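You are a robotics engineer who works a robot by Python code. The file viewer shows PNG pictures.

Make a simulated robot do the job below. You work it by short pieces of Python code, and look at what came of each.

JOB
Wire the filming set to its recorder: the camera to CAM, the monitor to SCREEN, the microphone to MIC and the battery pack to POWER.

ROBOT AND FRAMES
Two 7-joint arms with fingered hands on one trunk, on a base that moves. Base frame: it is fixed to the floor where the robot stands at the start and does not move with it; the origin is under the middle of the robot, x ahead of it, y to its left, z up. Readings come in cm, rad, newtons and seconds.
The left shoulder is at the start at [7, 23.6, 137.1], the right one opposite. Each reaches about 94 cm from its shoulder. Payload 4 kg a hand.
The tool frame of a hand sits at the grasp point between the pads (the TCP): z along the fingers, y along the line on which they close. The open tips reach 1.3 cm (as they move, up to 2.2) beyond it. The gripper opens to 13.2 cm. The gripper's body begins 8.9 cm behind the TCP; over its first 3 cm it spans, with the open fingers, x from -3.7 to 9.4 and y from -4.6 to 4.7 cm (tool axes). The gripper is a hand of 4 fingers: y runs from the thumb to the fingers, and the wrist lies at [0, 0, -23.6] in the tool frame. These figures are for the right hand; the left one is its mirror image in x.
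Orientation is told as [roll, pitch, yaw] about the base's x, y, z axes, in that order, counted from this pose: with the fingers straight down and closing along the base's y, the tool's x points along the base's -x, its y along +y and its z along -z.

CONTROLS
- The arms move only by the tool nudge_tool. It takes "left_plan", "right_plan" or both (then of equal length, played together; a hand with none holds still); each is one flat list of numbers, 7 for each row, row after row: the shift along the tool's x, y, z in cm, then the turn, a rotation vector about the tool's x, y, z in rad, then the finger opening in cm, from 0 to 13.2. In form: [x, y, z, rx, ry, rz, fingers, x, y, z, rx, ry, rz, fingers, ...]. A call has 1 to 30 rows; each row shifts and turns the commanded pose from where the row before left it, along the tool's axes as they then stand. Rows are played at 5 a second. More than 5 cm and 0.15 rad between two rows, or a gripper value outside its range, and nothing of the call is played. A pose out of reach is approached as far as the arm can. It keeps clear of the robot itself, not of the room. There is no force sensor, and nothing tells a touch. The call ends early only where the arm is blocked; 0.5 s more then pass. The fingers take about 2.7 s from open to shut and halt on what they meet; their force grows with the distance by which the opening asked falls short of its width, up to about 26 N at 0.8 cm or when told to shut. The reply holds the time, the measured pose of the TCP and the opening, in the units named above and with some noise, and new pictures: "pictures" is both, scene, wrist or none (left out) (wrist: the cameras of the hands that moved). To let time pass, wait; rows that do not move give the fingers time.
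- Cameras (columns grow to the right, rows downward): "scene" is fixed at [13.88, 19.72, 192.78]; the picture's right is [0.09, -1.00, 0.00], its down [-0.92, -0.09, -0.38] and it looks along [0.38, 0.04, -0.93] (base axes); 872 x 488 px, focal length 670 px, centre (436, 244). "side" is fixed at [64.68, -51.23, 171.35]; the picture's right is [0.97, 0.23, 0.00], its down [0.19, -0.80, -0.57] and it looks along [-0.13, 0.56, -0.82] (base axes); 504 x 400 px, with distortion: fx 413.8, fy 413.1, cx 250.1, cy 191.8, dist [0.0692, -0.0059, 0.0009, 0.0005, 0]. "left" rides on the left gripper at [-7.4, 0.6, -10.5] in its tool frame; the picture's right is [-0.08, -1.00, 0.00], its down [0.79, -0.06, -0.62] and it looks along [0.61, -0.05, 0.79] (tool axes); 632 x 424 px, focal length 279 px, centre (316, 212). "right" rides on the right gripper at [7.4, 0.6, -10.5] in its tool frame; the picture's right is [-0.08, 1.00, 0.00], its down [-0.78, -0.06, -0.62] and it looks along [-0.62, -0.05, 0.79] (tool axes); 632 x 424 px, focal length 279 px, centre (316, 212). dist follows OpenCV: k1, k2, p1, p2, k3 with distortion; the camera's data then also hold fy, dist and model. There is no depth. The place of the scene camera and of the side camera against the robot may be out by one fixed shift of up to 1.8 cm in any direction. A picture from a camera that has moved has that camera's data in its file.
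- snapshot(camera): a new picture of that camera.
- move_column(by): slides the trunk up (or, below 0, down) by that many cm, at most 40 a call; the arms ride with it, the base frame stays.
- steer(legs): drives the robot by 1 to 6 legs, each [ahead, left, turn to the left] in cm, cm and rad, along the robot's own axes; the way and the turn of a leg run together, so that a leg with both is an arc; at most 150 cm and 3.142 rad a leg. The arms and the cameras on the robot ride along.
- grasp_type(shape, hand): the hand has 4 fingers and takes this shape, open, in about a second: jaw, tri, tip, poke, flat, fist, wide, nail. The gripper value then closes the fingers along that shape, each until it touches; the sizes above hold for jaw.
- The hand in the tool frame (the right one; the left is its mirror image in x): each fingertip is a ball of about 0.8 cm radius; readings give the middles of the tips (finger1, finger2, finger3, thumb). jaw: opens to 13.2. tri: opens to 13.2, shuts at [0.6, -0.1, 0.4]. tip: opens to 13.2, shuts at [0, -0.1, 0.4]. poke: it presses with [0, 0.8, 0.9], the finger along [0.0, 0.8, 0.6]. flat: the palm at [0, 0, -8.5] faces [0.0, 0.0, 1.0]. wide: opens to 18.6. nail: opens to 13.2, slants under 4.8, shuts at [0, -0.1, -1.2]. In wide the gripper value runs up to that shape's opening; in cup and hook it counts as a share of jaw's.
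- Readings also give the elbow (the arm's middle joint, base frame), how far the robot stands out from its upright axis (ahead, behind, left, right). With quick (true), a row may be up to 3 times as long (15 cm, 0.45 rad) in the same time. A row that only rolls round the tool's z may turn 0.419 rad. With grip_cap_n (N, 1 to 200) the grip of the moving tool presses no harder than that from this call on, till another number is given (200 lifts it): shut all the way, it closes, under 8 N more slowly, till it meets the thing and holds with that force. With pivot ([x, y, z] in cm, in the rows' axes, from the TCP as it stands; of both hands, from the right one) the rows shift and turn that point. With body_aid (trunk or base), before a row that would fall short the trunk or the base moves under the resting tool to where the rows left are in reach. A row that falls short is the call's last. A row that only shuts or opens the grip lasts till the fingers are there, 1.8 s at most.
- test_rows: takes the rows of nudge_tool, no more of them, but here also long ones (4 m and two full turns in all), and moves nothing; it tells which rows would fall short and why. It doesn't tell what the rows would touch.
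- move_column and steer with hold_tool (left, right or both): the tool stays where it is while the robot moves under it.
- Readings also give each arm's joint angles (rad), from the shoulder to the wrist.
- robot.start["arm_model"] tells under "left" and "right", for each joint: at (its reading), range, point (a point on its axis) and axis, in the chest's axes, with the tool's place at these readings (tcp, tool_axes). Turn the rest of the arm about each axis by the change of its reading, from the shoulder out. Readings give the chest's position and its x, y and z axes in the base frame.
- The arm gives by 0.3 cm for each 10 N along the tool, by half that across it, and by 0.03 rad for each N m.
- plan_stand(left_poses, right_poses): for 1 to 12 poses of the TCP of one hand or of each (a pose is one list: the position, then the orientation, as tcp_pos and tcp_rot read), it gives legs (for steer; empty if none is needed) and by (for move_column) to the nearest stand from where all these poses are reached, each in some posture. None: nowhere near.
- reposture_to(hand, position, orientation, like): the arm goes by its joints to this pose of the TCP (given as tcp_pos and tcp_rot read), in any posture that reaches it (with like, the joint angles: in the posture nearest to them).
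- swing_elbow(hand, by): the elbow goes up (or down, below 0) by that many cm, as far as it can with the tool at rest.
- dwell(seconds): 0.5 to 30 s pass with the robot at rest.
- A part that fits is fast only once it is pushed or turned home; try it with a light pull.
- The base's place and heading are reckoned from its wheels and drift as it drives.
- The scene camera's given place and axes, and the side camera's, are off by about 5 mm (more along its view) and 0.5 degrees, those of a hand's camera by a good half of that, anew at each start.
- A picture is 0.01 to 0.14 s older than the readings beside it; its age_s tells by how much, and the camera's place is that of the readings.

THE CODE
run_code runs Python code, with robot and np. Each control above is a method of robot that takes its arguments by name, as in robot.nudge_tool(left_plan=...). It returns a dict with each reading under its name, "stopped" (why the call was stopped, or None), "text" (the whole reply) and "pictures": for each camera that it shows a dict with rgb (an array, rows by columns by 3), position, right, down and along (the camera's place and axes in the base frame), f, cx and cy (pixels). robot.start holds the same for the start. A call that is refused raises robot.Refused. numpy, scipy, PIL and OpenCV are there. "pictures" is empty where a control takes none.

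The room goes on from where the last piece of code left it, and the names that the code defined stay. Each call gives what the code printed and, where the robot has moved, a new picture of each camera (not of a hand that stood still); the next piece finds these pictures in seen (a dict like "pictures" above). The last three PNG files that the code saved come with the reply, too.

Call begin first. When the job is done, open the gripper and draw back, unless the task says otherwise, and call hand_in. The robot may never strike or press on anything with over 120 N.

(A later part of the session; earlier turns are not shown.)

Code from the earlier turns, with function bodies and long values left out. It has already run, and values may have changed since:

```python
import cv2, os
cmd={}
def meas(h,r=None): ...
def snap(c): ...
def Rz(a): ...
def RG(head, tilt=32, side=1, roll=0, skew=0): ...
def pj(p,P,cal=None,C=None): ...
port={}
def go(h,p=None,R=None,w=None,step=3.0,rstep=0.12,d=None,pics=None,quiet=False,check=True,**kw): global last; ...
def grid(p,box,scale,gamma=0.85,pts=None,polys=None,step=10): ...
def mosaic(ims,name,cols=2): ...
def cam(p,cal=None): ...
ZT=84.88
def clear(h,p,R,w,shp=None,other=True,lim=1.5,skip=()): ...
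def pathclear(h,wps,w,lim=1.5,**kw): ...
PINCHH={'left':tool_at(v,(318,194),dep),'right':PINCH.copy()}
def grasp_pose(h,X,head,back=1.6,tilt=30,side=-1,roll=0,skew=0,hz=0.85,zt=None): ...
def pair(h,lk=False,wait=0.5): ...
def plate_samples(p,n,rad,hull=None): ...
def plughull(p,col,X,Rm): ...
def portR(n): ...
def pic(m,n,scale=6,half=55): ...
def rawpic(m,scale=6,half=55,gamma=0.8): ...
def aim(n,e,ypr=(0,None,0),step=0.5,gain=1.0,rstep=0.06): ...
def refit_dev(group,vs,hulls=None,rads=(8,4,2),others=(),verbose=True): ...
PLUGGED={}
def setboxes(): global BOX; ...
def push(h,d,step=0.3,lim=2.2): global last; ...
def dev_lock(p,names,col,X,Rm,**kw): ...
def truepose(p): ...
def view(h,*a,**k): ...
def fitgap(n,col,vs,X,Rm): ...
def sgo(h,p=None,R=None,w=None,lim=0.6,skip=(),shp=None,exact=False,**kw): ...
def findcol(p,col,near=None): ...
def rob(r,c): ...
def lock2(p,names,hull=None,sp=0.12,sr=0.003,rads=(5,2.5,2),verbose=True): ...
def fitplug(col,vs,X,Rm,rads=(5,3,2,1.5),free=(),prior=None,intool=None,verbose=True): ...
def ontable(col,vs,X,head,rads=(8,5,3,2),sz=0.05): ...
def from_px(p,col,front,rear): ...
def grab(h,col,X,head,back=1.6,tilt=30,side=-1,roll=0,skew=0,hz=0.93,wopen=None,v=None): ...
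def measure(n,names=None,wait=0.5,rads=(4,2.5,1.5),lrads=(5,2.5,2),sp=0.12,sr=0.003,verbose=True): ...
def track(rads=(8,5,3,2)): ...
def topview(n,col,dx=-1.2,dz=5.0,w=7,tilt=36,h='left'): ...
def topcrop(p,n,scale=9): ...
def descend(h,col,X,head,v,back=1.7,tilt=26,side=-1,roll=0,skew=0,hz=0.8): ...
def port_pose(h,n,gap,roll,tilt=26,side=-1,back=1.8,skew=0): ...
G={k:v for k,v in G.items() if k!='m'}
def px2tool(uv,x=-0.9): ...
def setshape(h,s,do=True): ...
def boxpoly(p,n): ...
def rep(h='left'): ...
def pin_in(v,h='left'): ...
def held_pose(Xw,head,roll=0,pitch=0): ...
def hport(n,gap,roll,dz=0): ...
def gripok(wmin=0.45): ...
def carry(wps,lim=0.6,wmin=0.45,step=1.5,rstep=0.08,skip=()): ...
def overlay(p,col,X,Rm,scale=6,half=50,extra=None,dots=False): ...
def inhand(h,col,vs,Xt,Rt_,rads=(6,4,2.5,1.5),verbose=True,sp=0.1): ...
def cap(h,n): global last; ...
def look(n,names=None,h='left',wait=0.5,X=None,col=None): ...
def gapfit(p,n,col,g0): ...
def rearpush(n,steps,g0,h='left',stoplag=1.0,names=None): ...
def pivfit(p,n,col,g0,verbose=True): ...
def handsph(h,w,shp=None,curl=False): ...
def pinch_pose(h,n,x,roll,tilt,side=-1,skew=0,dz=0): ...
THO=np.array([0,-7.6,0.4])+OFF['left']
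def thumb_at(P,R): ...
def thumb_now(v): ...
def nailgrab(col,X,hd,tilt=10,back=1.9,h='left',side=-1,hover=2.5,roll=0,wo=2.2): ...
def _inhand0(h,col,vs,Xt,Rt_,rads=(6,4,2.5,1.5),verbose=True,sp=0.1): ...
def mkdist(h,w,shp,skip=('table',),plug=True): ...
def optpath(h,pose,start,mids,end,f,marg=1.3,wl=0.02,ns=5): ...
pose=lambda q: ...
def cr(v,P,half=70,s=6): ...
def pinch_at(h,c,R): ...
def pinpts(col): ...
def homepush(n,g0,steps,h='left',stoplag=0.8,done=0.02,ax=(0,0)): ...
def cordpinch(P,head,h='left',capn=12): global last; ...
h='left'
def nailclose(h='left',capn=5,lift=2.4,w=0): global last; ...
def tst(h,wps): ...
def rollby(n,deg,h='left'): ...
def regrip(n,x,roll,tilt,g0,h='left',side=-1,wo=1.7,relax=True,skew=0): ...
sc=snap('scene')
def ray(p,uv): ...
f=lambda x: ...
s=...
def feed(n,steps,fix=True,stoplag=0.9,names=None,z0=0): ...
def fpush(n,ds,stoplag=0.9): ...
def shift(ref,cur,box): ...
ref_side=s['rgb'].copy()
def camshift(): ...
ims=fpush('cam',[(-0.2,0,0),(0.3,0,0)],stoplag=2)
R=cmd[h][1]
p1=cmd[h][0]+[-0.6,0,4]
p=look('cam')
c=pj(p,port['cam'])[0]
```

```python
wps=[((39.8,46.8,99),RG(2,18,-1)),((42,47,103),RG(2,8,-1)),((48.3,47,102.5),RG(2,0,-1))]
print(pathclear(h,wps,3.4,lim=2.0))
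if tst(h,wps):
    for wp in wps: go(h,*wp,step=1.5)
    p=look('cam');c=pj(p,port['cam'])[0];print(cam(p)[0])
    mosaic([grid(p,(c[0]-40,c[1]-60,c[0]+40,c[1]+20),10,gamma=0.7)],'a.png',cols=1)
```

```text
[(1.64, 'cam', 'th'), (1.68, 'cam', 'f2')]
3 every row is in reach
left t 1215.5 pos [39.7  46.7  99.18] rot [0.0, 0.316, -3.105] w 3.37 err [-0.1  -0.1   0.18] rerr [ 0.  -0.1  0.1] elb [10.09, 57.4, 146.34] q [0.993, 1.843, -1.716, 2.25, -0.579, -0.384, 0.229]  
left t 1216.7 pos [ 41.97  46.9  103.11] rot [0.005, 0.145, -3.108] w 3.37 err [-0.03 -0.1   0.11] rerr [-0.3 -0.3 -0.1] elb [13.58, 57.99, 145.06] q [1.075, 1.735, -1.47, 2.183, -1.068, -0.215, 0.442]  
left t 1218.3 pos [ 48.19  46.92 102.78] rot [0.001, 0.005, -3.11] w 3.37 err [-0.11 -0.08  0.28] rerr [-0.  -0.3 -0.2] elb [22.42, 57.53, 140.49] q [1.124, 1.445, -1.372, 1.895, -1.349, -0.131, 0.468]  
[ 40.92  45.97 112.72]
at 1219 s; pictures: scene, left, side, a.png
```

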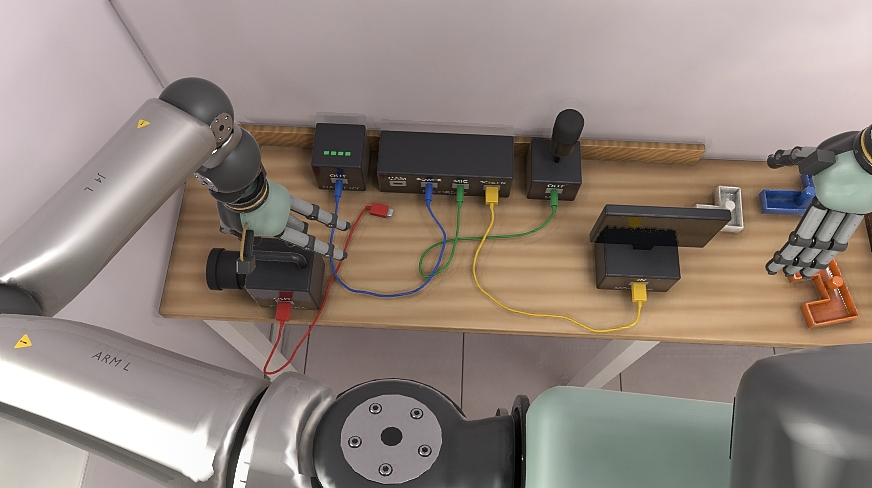

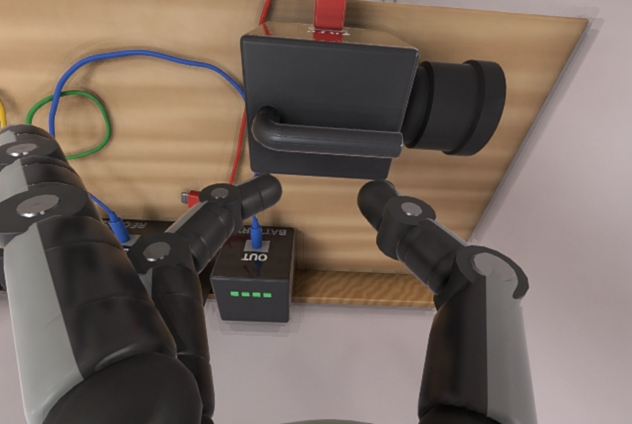

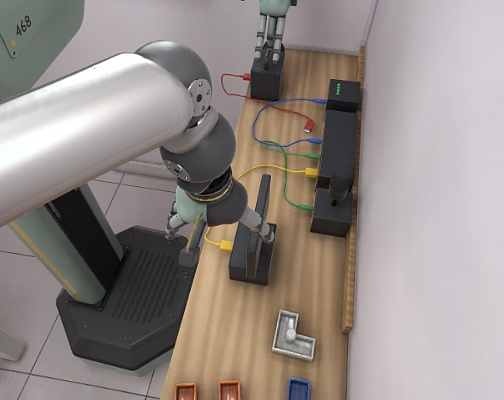

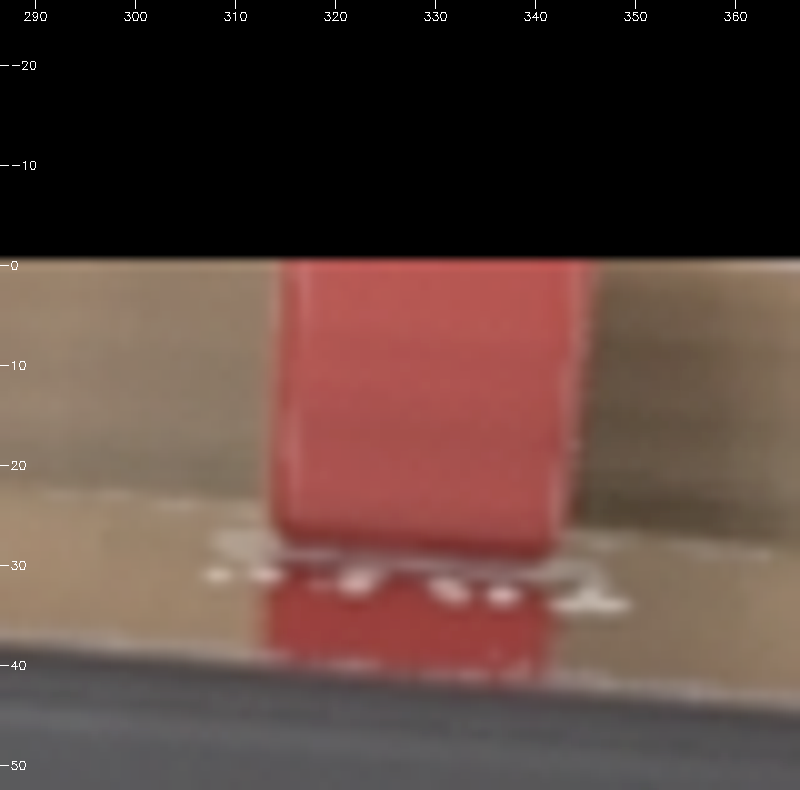

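```python
wps=[((55,40,104),RG(2,0,-1)),((59,35,99),RG(2,0,-1))]
print(pathclear(h,wps,3.4,lim=2.0))
if tst(h,wps):
    for wp in wps: go(h,*wp,step=2)
    v=view(h,lk=False)
    mosaic([grid(v,(150,0,500,260),4)],'a.png',cols=1)
```

```text
[]
2 every row is in reach
left t 1220.3 pos [ 54.92  39.91 104.08] rot [0.002, 0.0, -3.11] w 3.37 err [-0.08 -0.09  0.08] rerr [-0.1 -0.  -0.2] elb [30.72, 54.63, 140.02] q [1.346, 1.197, -1.525, 1.805, -1.426, -0.119, 0.639]  
left t 1222.2 pos [58.98 34.91 99.09] rot [0.002, 0.0, -3.111] w 3.37 err [-0.02 -0.09  0.09] rerr [-0.1 -0.  -0.2] elb [36.31, 50.51, 139.6] q [1.417, 0.997, -1.745, 1.665, -1.271, -0.112, 0.7]
at 1223 s; pictures: scene, left, side, a.png
```

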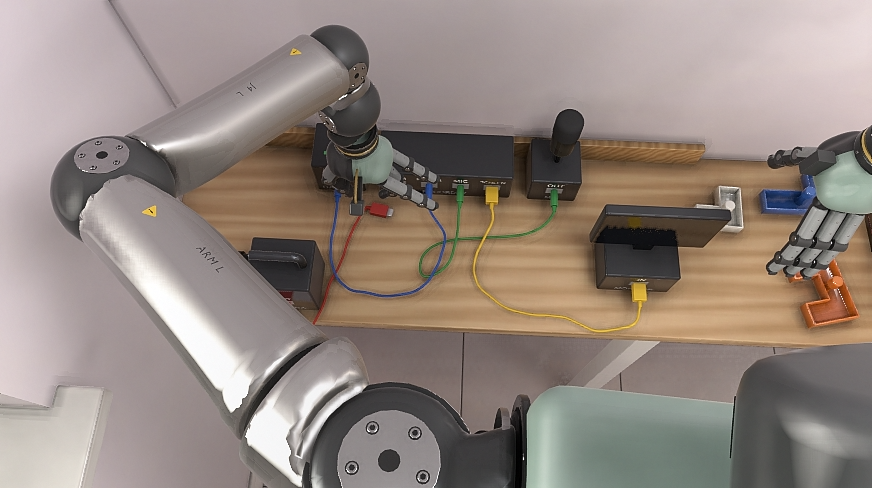

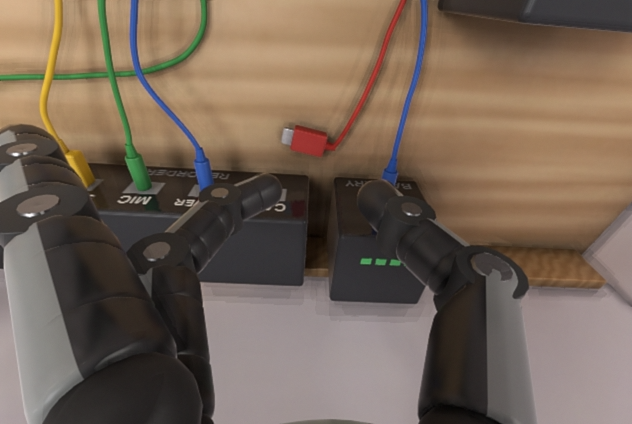

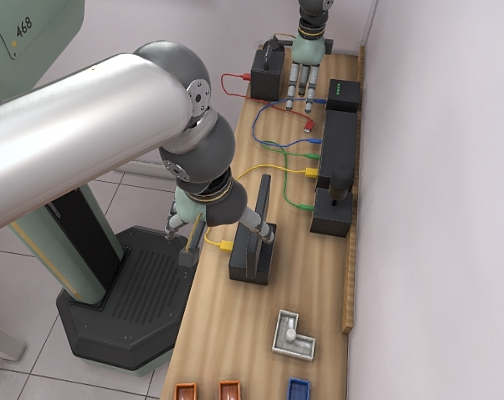

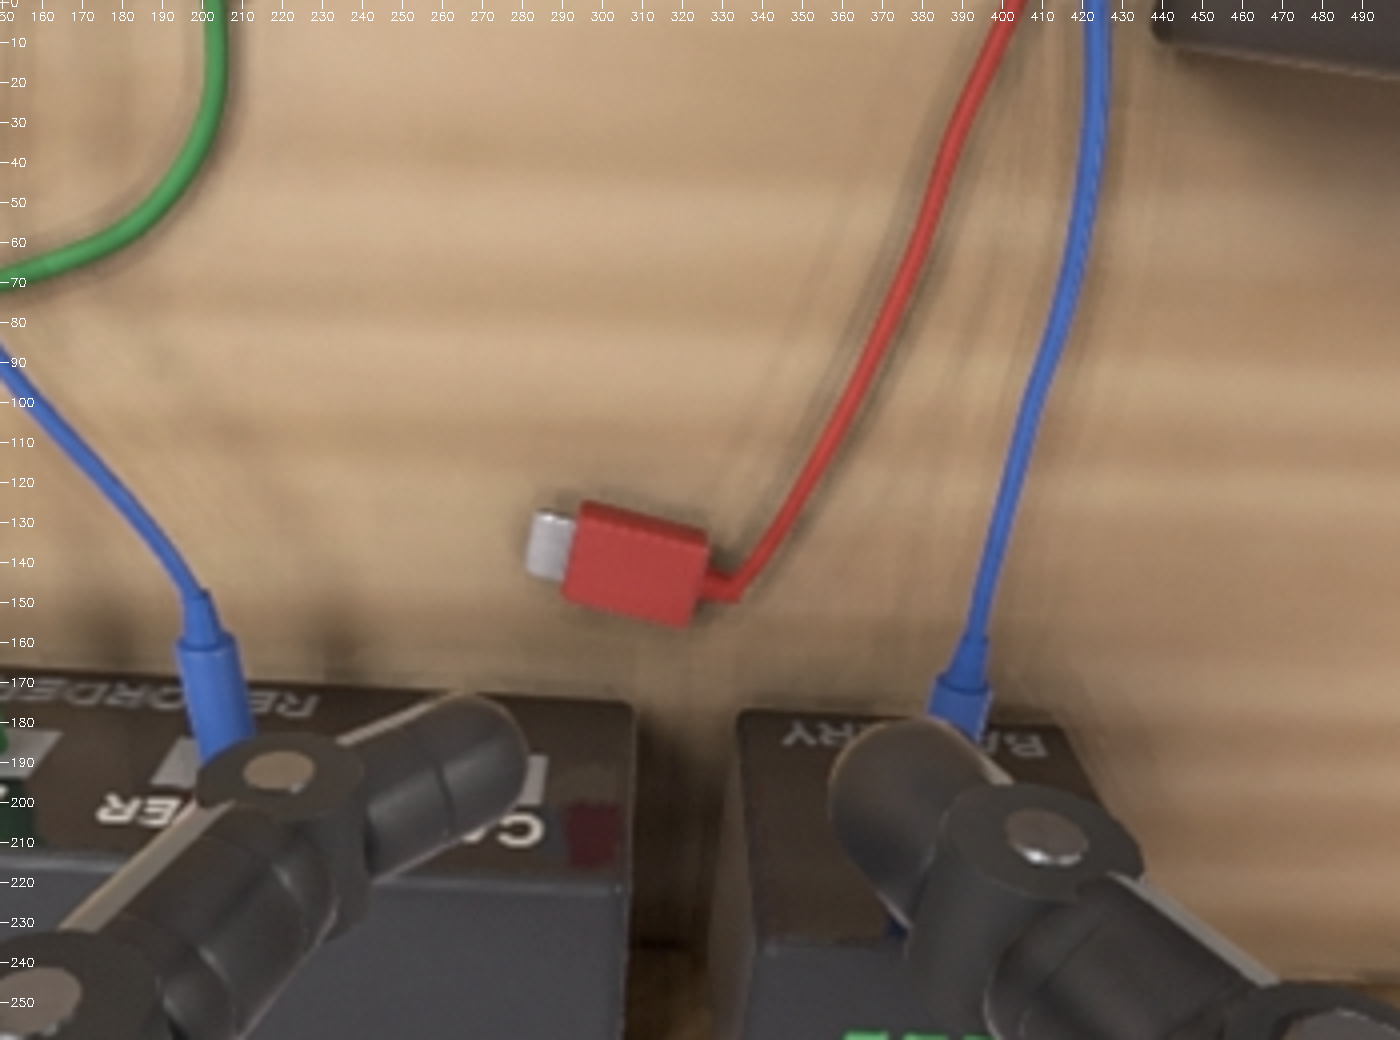

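```python
XR,hR=from_px(v,'red',(292,138),(323,145));XR,hR=ontable('red',[v],XR,hR);print(XR,hR)
for tilt in (26,33,40,46):
  for back in (2.0,2.35):
    for roll in (0,):
      out=[]
      for gap in (0.85,0.45,0):
        pp,RR=pinch_pose(h,'CAM',-back-gap,roll,tilt,dz=0.5)
        out.append(clear(h,pp,RR,1.9,shp='curl',lim=0.5))
      print(tilt,back,roll,*out,sep=' | ')
```

```text
red X [61.84 32.89 85.45] ypr [-98.5   -0.09   0.  ] n [75] med|r| 0.09 
[61.84 32.89 85.45] -98.50091465658018
26 | 2.0 | 0 | [(-0.1, 'rec', 'f3')] | [(-0.5, 'rec', 'f3')] | [(-0.95, 'rec', 'f3')]
26 | 2.35 | 0 | [(0.25, 'rec', 'f3')] | [(-0.15, 'rec', 'f3')] | [(-0.6, 'rec', 'f3')]
33 | 2.0 | 0 | [(0.04, 'rec', 'f3')] | [(-0.36, 'rec', 'f3')] | [(-0.81, 'rec', 'f3')]
33 | 2.35 | 0 | [(0.39, 'rec', 'f3')] | [(-0.01, 'rec', 'f3')] | [(-0.46, 'rec', 'f3')]
40 | 2.0 | 0 | [(0.21, 'rec', 'f3')] | [(-0.19, 'rec', 'f3')] | [(-0.64, 'rec', 'f3')]
40 | 2.35 | 0 | [] | [(0.16, 'rec', 'f3')] | [(-0.29, 'rec', 'f3')]
46 | 2.0 | 0 | [(0.37, 'rec', 'f3')] | [(-0.03, 'rec', 'f3')] | [(-0.48, 'rec', 'f3')]
46 | 2.35 | 0 | [] | [(0.32, 'rec', 'f3')] | [(-0.13, 'rec', 'f3')]
at 1223 s; pictures: none, as the robot has not moved
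```

```python
for x0,y0 in((58,36),(57,36),(58,35)):
  for tilt in (26,30):
    gp,gR=grasp_pose(h,np.array([x0+2.25,y0,85.45]),3,2.25,tilt,-1,0,skew=7,hz=1.1)
    print(x0,y0,tilt,clear(h,gp,gR,3.2,lim=1.5))
setshape(h,'jaw');go(h,w=0.3,quiet=True);last=robot.dwell(seconds=0.5);rep(h)
cR=XR-Rz(hR)[:,0]*1.47
R=RG(hR+90,0,-1);p,_=pinch_at(h,np.r_[cR[:2],ZT+1.09+0.85+1.5],R)
print(pathclear(h,[(p+[0,0,4],R),(p,R),(p-[0,0,1.7],R)],0.3,lim=1.5))
sgo(h,p+[0,0,4],R,w=0.3,step=1.5,quiet=True);sgo(h,p,R,w=0.3,step=1,quiet=True)
v=view(h,lk=False);t,Rt=truepose(v);print(t+Rt@PINCHH[h],cR)
mosaic([grid(v,(230,90,410,270),5)],'a.png',cols=1)
```

```text
58 36 26 [(0.26, 'table', 'th'), (0.27, 'table', 'f2'), (0.3, 'cPOW', 'f3'), (0.7, 'table', 'f1'), (1.04, 'cbat', 'th'), (1.26, 'cam', 'palm')]
58 36 30 [(0.26, 'table', 'th'), (0.27, 'table', 'f2'), (0.47, 'cPOW', 'f3'), (0.51, 'table', 'f1'), (1.19, 'cam', 'palm'), (1.2, 'cbat', 'th')]
57 36 26 [(0.26, 'table', 'th'), (0.27, 'table', 'f2'), (0.7, 'table', 'f1'), (1.22, 'cam', 'palm'), (1.29, 'cPOW', 'f3')]
57 36 30 [(0.26, 'table', 'th'), (0.27, 'table', 'f2'), (0.51, 'table', 'f1'), (1.15, 'cam', 'palm'), (1.47, 'cPOW', 'f3')]
58 35 26 [(0.26, 'table', 'th'), (0.27, 'table', 'f2'), (0.57, 'cPOW', 'f3'), (0.7, 'table', 'f1'), (1.49, 'cbat', 'th')]
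58 35 30 [(0.26, 'table', 'th'), (0.27, 'table', 'f2'), (0.51, 'table', 'f1'), (0.75, 'cPOW', 'f3')]
jaw 13.17 [[-2.29, 7.51, 0.44], [-0.02, 7.08, 0.59], [2.27, 7.31, 0.82], [0.05, -7.28, 0.43]]
t 1229.6 lag [-0.04 -0.09  0.1 ] tips [[-2.29, 0.9, 0.53], [-0.01, 0.99, 0.5], [2.28, 0.91, 0.52], [0.04, -1.14, 0.42]] w 0.29
[(0.91, 'table', 'f1'), (0.91, 'table', 'f2'), (0.91, 'table', 'f3'), (0.91, 'table', 'th'), (0.93, 'rec', 'f3')]
[61.96 34.2  88.34] [62.06 34.34 85.45]
at 1233 s; pictures: scene, left, side, a.png
```

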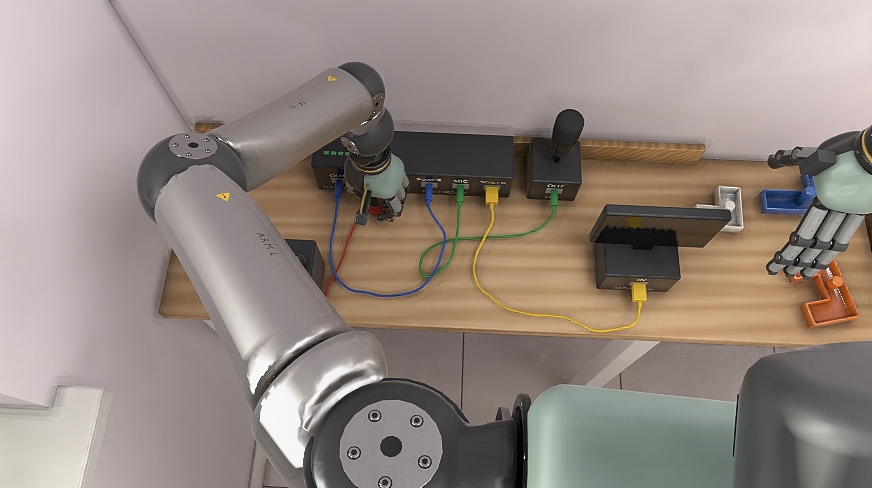

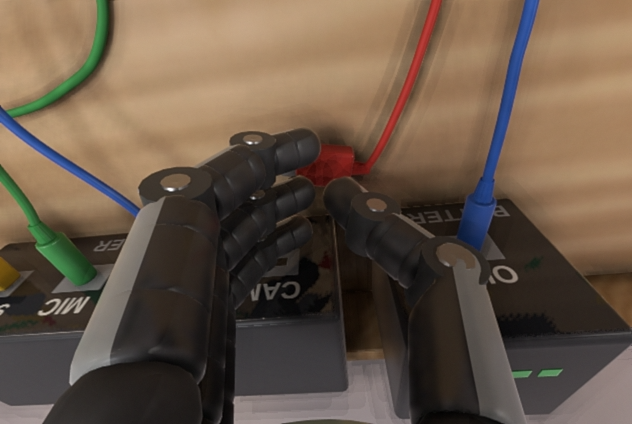

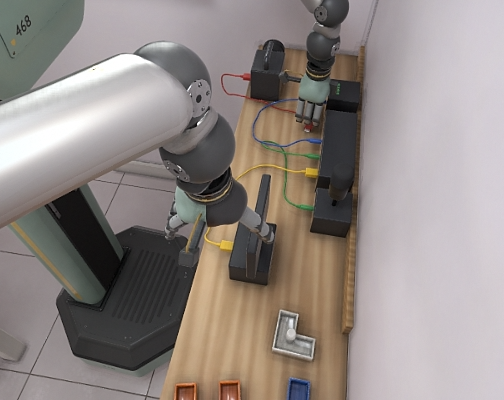

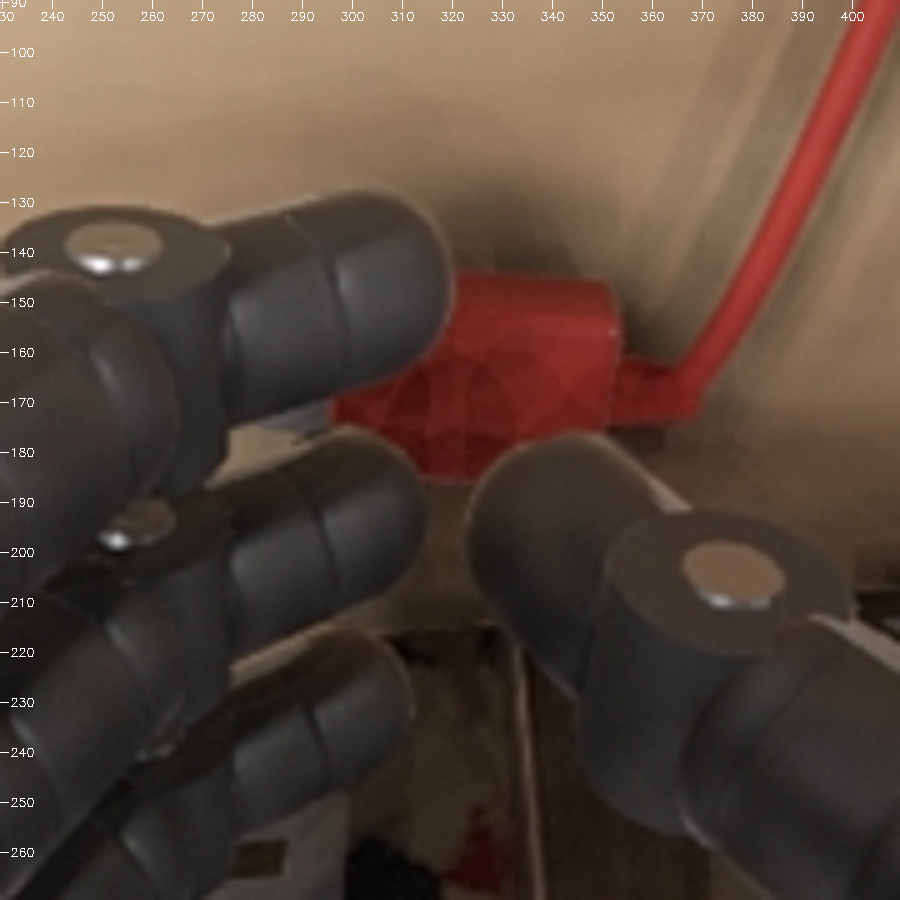

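```python
c=t+Rt@PINCHH[h];push(h,np.r_[cR[:2],87.15]-c,step=0.5);v=view(h,lk=False);rep(h);l0=(meas(h)[0]-cmd[h][0])[2]
for k in range(5):
    push(h,(0,0,-0.15));v=view(h,lk=False);rep(h);t,Rt=truepose(v);print(t+Rt@PINCHH[h])
    if (meas(h)[0]-cmd[h][0])[2]-min(l0,0.12)>0.24: break
ims=[grid(v,(230,100,410,280),4)]
push(h,(-1.5,0.3,0),step=0.3);v=view(h,lk=False);rep(h);ims.append(grid(v,(230,100,410,280),4))
mosaic(ims,'a.png')
```

```text
t 1234.1 lag [-0.14 -0.05  0.23] tips [[-2.29, 0.9, 0.53], [-0.01, 0.99, 0.5], [2.28, 0.91, 0.52], [0.04, -1.14, 0.42]] w 0.3
t 1235.1 lag [-0.04 -0.1   0.12] tips [[-2.29, 0.9, 0.53], [-0.01, 0.99, 0.5], [2.28, 0.91, 0.52], [0.04, -1.14, 0.42]] w 0.3
[62.   34.46 87.18]
t 1236.3 lag [-0.15  0.07  0.07] tips [[-2.3, 0.63, 0.23], [-0.03, 0.76, 0.41], [2.29, 0.62, 0.32], [0.02, -0.69, 0.1]] w 0.46
[62.09 34.38 86.94]
t 1237.5 lag [-0.13 -0.16  0.42] tips [[-2.21, 0.93, 0.47], [-0.03, 0.88, 0.52], [2.33, 0.86, 0.49], [0.01, -0.99, 0.24]] w 0.23
[61.99 34.32 86.99]
t 1239.4 lag [ 0.26 -0.2   0.53] tips [[-2.21, 0.93, 0.47], [-0.09, 0.82, 0.56], [2.33, 0.86, 0.49], [0.04, -1.22, 0.32]] w 0.34
at 1239 s; pictures: scene, left, side, a.png
```

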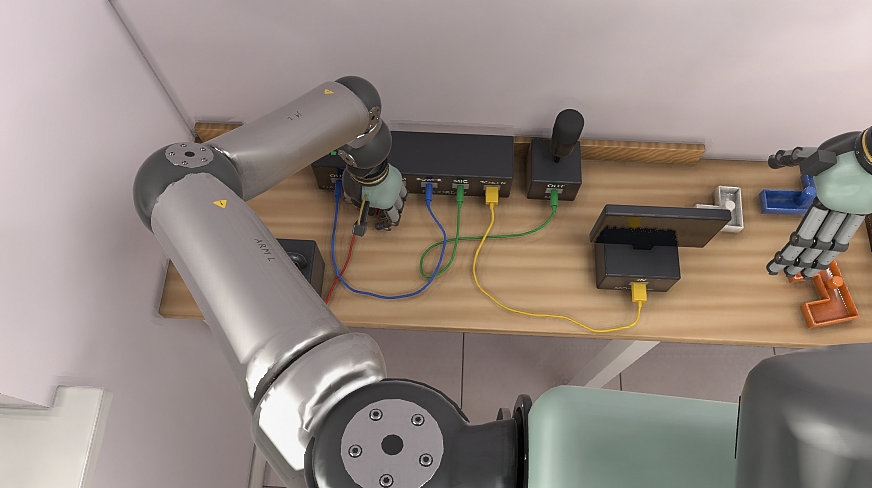

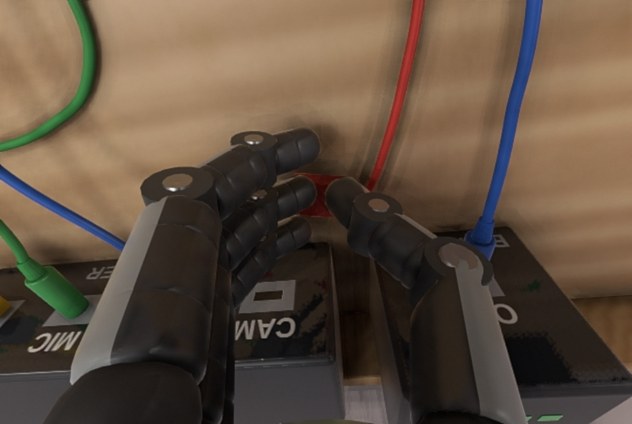

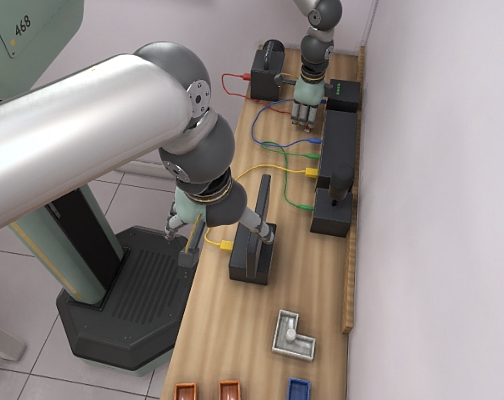

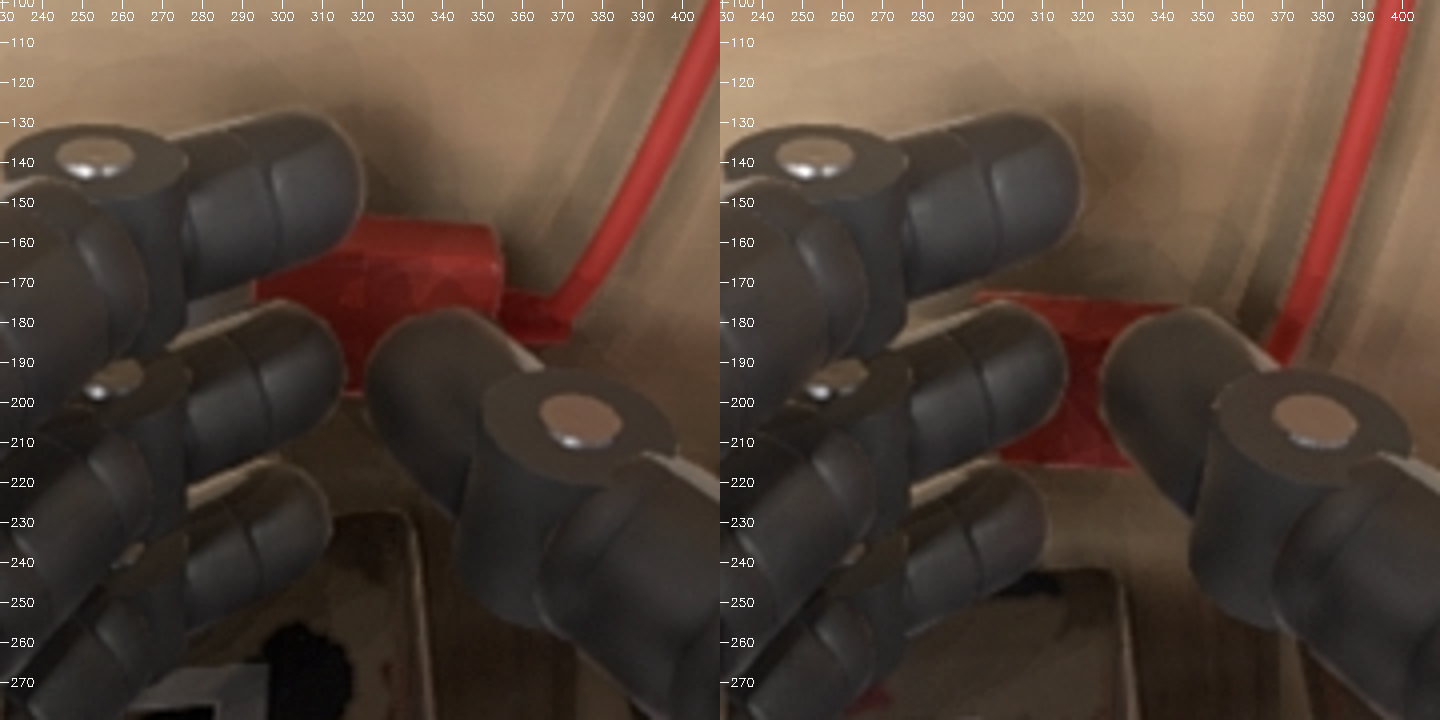

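```python
push(h,(0,0,1.0),step=0.5);push(h,(-1.5,0,9),step=2)
v=view(h,lk=False);XR,hR=ontable('red',[v],XR,hR);cR=XR-Rz(hR)[:,0]*1.47
go(h,w=13.2,quiet=True)
nR=Rz(hR)[:,1]
for hd in (-98,-88,-80):
  for roll in (3,6,9):
    R=RG(hd,0,-1,roll=roll);out=[]
    for s_ in (2.2,-2.2):
        P=cR+nR*s_;P[2]=ZT+1.15;p=thumb_at(P,R);p=p[0] if isinstance(p,tuple) else p
        out.append(clear(h,p,R,13.2,lim=1.5))
    print(hd,roll,*out,sep=' | ')
```

```text
red X [61.94 33.04 85.45] ypr [-98.41  -0.04  -0.  ] n [39] med|r| 0.09 
-98 | 3 | [(0.26, 'table', 'th'), (0.65, 'rec', 'th'), (1.03, 'table', 'f1'), (1.03, 'table', 'f2'), (1.03, 'table', 'f3')] | [(0.26, 'table', 'th'), (1.03, 'table', 'f1'), (1.03, 'table', 'f2'), (1.03, 'table', 'f3'), (1.16, 'cam', 'cam')]
-98 | 6 | [(0.26, 'table', 'th'), (0.42, 'rec', 'th')] | [(0.26, 'table', 'th')]
-98 | 9 | [(0.18, 'rec', 'th'), (0.27, 'table', 'th')] | [(0.27, 'table', 'th')]
-88 | 3 | [(0.26, 'table', 'th'), (0.66, 'rec', 'th'), (1.03, 'table', 'f1'), (1.03, 'table', 'f2'), (1.03, 'table', 'f3')] | [(0.26, 'table', 'th'), (0.51, 'cam', 'cam'), (1.03, 'table', 'f1'), (1.03, 'table', 'f2'), (1.03, 'table', 'f3')]
-88 | 6 | [(0.26, 'table', 'th'), (0.42, 'rec', 'th')] | [(0.26, 'table', 'th'), (1.06, 'cam', 'cam')]
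-88 | 9 | [(0.18, 'rec', 'th'), (0.27, 'table', 'th')] | [(0.27, 'table', 'th')]
-80 | 3 | [(0.26, 'table', 'th'), (0.65, 'rec', 'th'), (1.03, 'table', 'f1'), (1.03, 'table', 'f2'), (1.03, 'table', 'f3')] | [(0.26, 'table', 'th'), (0.59, 'cam', 'cam'), (1.03, 'table', 'f1'), (1.03, 'table', 'f2'), (1.03, 'table', 'f3')]
-80 | 6 | [(0.26, 'table', 'th'), (0.42, 'rec', 'th')] | [(0.26, 'table', 'th'), (0.93, 'cam', 'cam')]
-80 | 9 | [(0.18, 'rec', 'th'), (0.27, 'table', 'th')] | [(0.27, 'table', 'th'), (1.33, 'cam', 'cam')]
at 1245 s; pictures: scene, left, side
```

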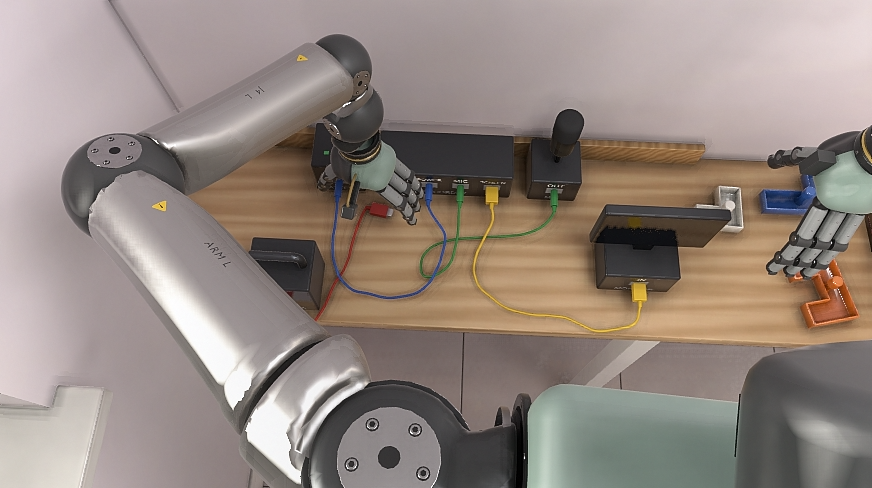

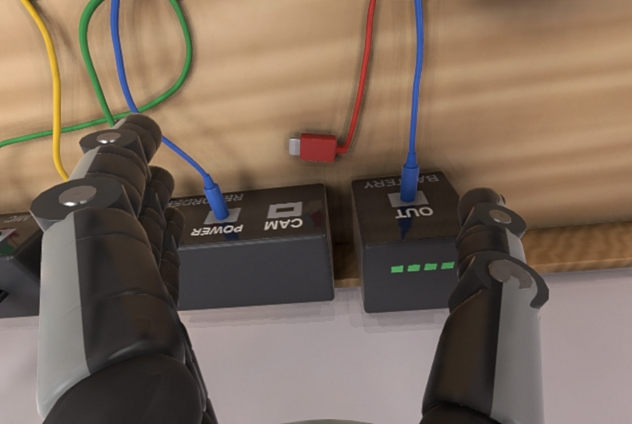

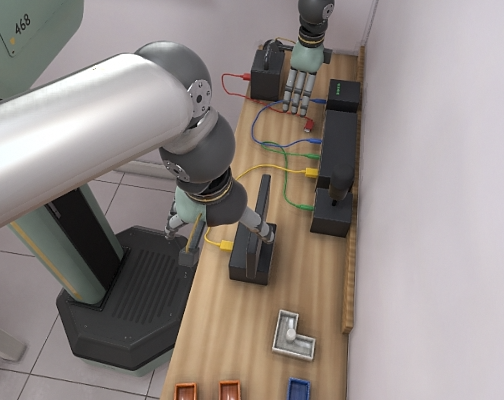

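```python
R=RG(-98,0,-1,roll=4)
P=XR-Rz(hR)[:,0]*1.8+nR*2.15;P[2]=ZT+1.15;print(P,THO)
p=thumb_at(P,R)
wps=[(cmd[h][0]+[-2,0,4],RG(-50,0,-1)),(p+[-0.3,0,12],R),(p+[-0.2,0,3.0],R)]
print(pathclear(h,wps,13.2,lim=1.5))
if tst(h,wps):
    for wp in wps: go(h,*wp,step=1.5,quiet=True)
    v=view(h,lk=False);print(thumb_now(v));rep(h)
    q=pj(v,cR)[0];XR,hR=ontable('red',[v],XR,hR)
    mosaic([grid(v,(330,80,570,300),4,pts=[(pj(v,P)[0],(0,255,255)),(pj(v,thumb_now(v))[0],(255,255,0))])],'a.png',cols=1)
```

```text
[64.33 34.5  86.03] [-0.08 -7.51  0.48]
[(0.79, 'rec', 'th')]
5 every row is in reach
[63.97 34.36 89.11]
t 1251.0 lag [-0.07 -0.13  0.15] tips [[-2.33, 7.32, 0.47], [-0.02, 7.38, 0.46], [2.33, 7.36, 0.54], [0.05, -7.68, 0.35]] w 13.16
red X [61.89 33.06 85.46] ypr [-98.46   0.06  -0.08] n [114] med|r| 0.11
at 1251 s; pictures: scene, left, side, a.png
```

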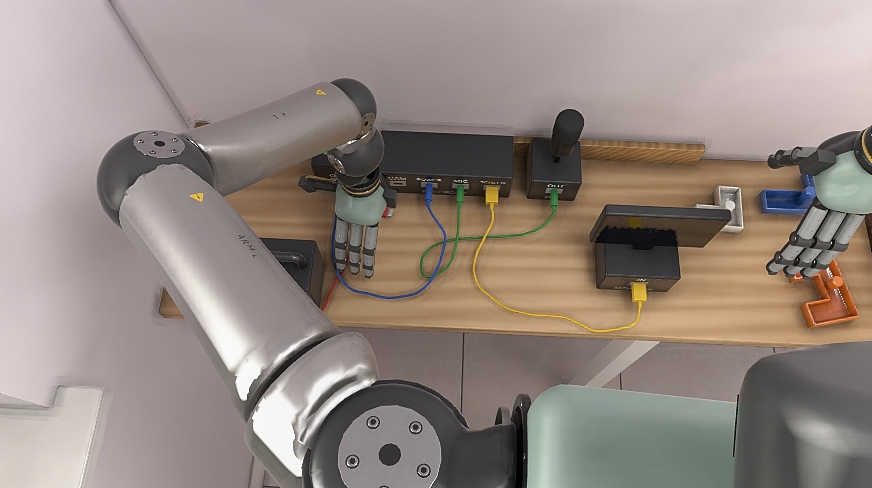

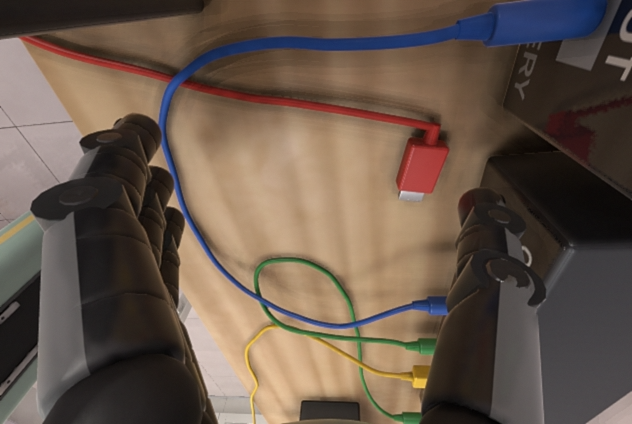

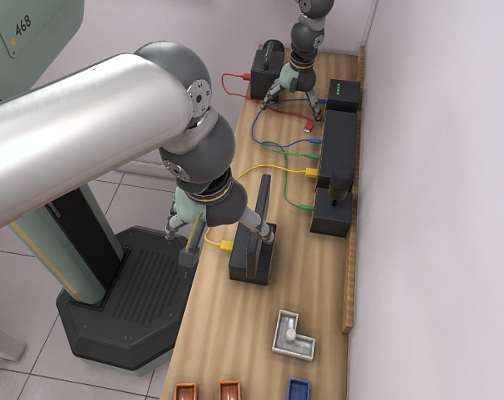

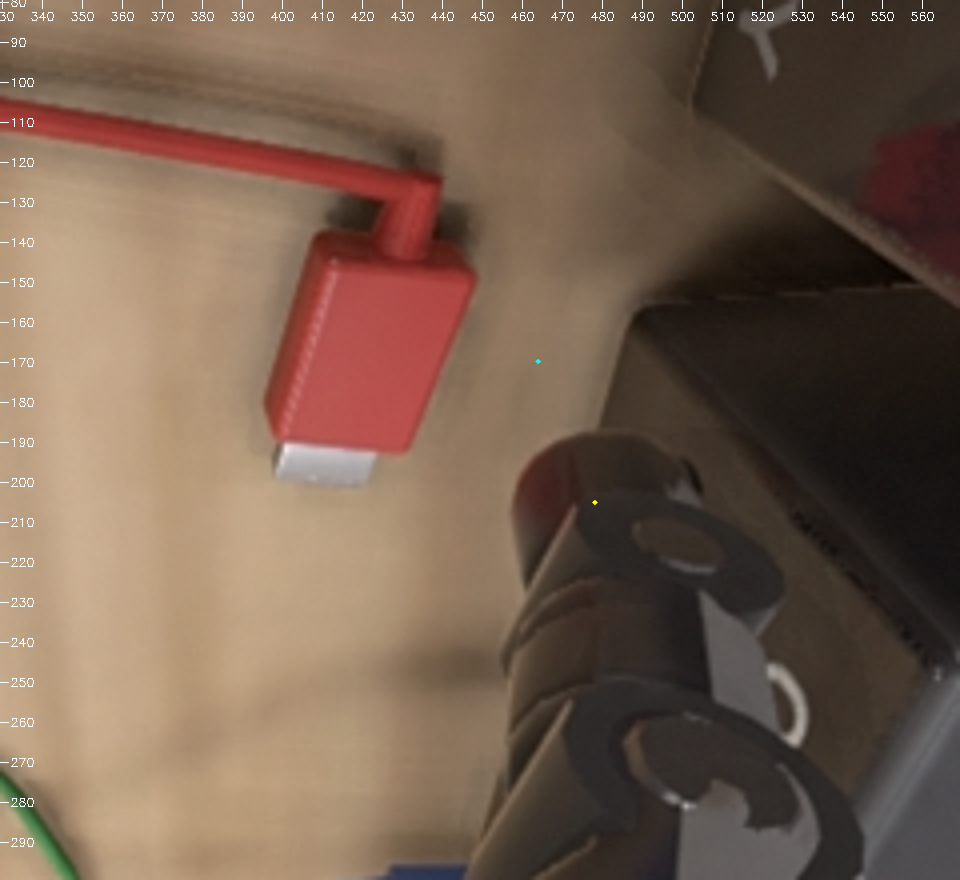

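```python
P=XR-Rz(hR)[:,0]*1.85+nR*2.0;P[2]=ZT+1.2
push(h,P-thumb_now(v),step=0.6);v=view(h,lk=False);print(thumb_now(v));rep(h)
ims=[grid(v,(330,80,570,300),3)]
for k in range(2):
    push(h,(-1.2,0.15,0),step=0.4);v=view(h,lk=False);th=thumb_now(v);rep(h)
    Xg=XR+[-1.0,0.1,0]
    XR,hR=ontable('red',[v],Xg,hR,rads=(10,6,3,2));print('thumb in plug',Rz(hR).T@(th-XR))
    ims.append(grid(v,(330,80,570,300),3))
mosaic(ims,'a.png',cols=3)
```

```text
[64.16 34.62 86.21]
t 1253.0 lag [-0.26 -0.1   0.18] tips [[-2.33, 7.32, 0.47], [-0.02, 7.38, 0.46], [2.33, 7.36, 0.54], [0.05, -7.68, 0.35]] w 13.16
t 1254.6 lag [-0.08 -0.09  0.19] tips [[-2.33, 7.32, 0.47], [-0.02, 7.38, 0.46], [2.33, 7.36, 0.54], [0.05, -7.68, 0.35]] w 13.16
Traceback (most recent call last):
  File "code59", line 46, in ontable
    X,Rm,_=fitplug(col,vs,np.r_[X[:2],z],Rz(head),rads=rads,prior=lambda a,b:np.r_[(a[2]-z)/sz*3,b[2,0]*150,b[2,1]*(150 if flat(col) else 0)])
           ~~~~~~~^^^^^^^^^^^^^^^^^^^^^^^^^^^^^^^^^^^^^^^^^^^^^^^^^^^^^^^^^^^^^^^^^^^^^^^^^^^^^^^^^^^^^^^^^^^^^^^^^^^^^^^^^^^^^^^^^^^^^^^^^^^^
  File "code59", line 22, in fitplug
    SS=[samples(p,col,*world(p,X,Rm),d,rad) for p in vs]
        ~~~~~~~^^^^^^^^^^^^^^^^^^^^^^^^^^^^
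  File "code39", line 34, in samples
    for pi,(P,b) in enumerate(parts(col,d)):
                              ~~~~~^^^^^^^
  File "code23", line 19, in parts
    rel=np.vstack([np.c_[np.full(32,x),r*np.cos(th),r*np.sin(th)] for x,r in((-d[0],d[4]),(-d[0]-d[3],d[5]))])
                   ~~~~~^^^^^^^^^^^^^^^^^^^^^^^^^^^^^^^^^^^^^^^^^
ValueError: all the input array dimensions except for the concatenation axis must match exactly, but along dimension 0, the array at index 0 has size 32 and the array at index 1 has size 3
at 1255 s; pictures: scene, left, side
```

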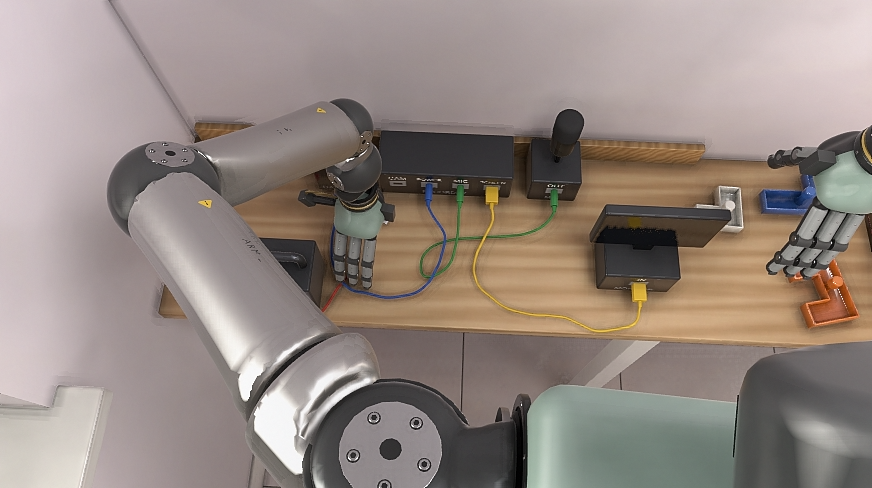

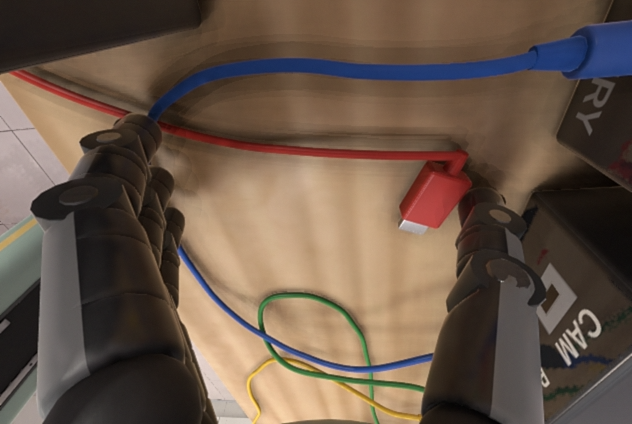

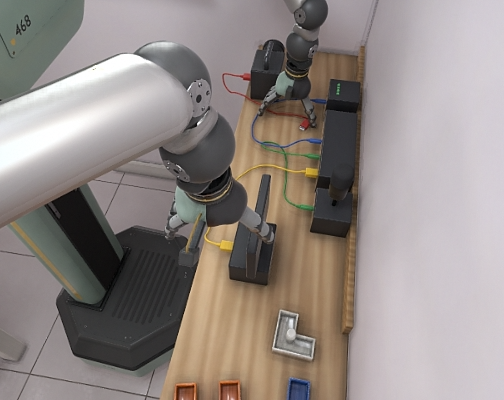

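```python
th=np.linspace(0,2*np.pi,32,endpoint=False)
XR,hR=from_px(v,'red',(418,216),(447,176));XR,hR=ontable('red',[v],XR,hR,rads=(10,6,3,2));tn=thumb_now(v);print(tn,'thumb in plug',Rz(hR).T@(tn-XR))
mosaic([overlay(v,'red',XR,Rz(hR),scale=5,half=80)],'a.png',cols=1)
```

```text
red X [60.6  33.49 85.52] ypr [-110.19    0.41    0.16] n [115] med|r| 0.16 
[63.04 34.75 86.19] thumb in plug [-2.02  1.86  0.66]
at 1255 s; pictures: a.png
```

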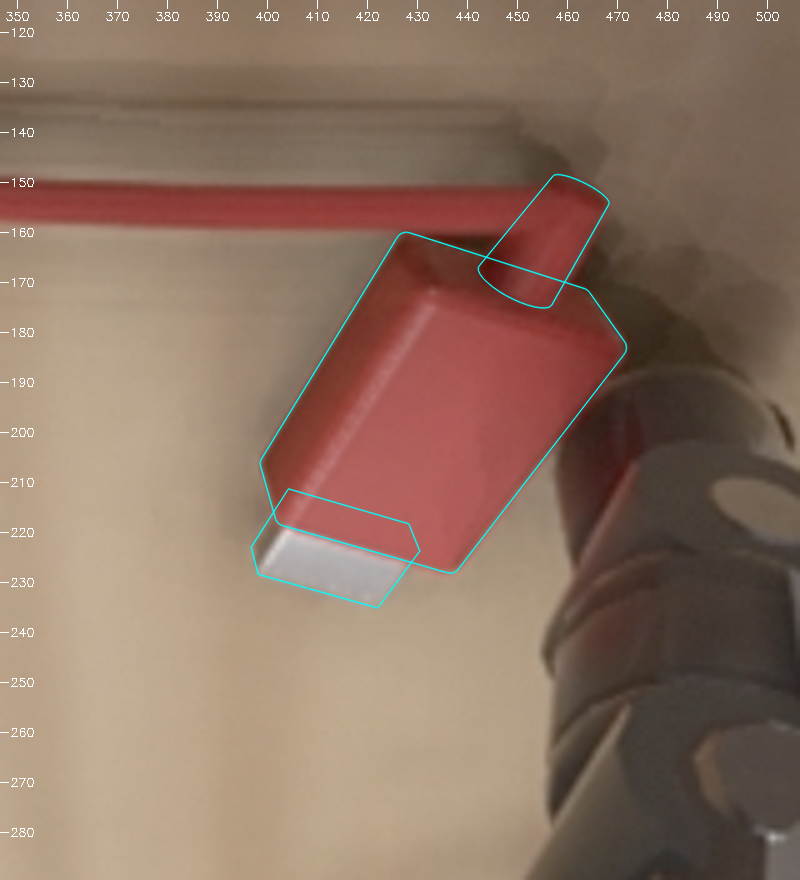

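```python
def tpush(xb,d,dh=0):
    global XR,hR,v
    tn=thumb_now(v);e=Rz(hR).T@(tn-XR)
    if abs(e[0]-xb)>0.15:
        push(h,Rz(hR)@[0,0.25,0]);push(h,Rz(hR)@[xb-e[0],0,0],step=0.5);push(h,Rz(hR)@[0,-0.25,0])
    push(h,d,step=0.4);v=view(h,lk=False);tn=thumb_now(v)
    best=None
    for dh_ in (dh-10,dh,dh+10):
        Xg=tn-Rz(hR+dh_)@[xb,1.86,0.66]
        try:
            X1,h1=ontable('red',[v],Xg,hR+dh_,rads=(8,5,3,2));n=len(v['ss'])
            if best is None or n>best[0]: best=(n,X1,h1)
        except Exception as ex: print(ex)
    _,XR,hR=best;print('thumb',tn,'in plug',Rz(hR).T@(tn-XR),'plug',XR,hR,'lag',meas(h)[0]-cmd[h][0])
    return overlay(v,'red',XR,Rz(hR),scale=4,half=80)
ims=[tpush(-2.75,(-1.1,0.2,0))]
mosaic(ims,'a.png',cols=1)
```

```text
red X [59.74 33.59 85.46] ypr [-108.06    0.31   -0.04] n [102] med|r| 0.08 
red X [59.74 33.59 85.46] ypr [-108.06    0.31   -0.04] n [102] med|r| 0.08 
red X [59.74 33.59 85.46] ypr [-108.06    0.31   -0.04] n [102] med|r| 0.09 
thumb [62.32 35.54 86.21] in plug [-2.66  1.85  0.74] plug [59.74 33.59 85.46] -108.05833867264194 lag [-0.12 -0.16  0.19]
at 1258 s; pictures: scene, left, side, a.png
```

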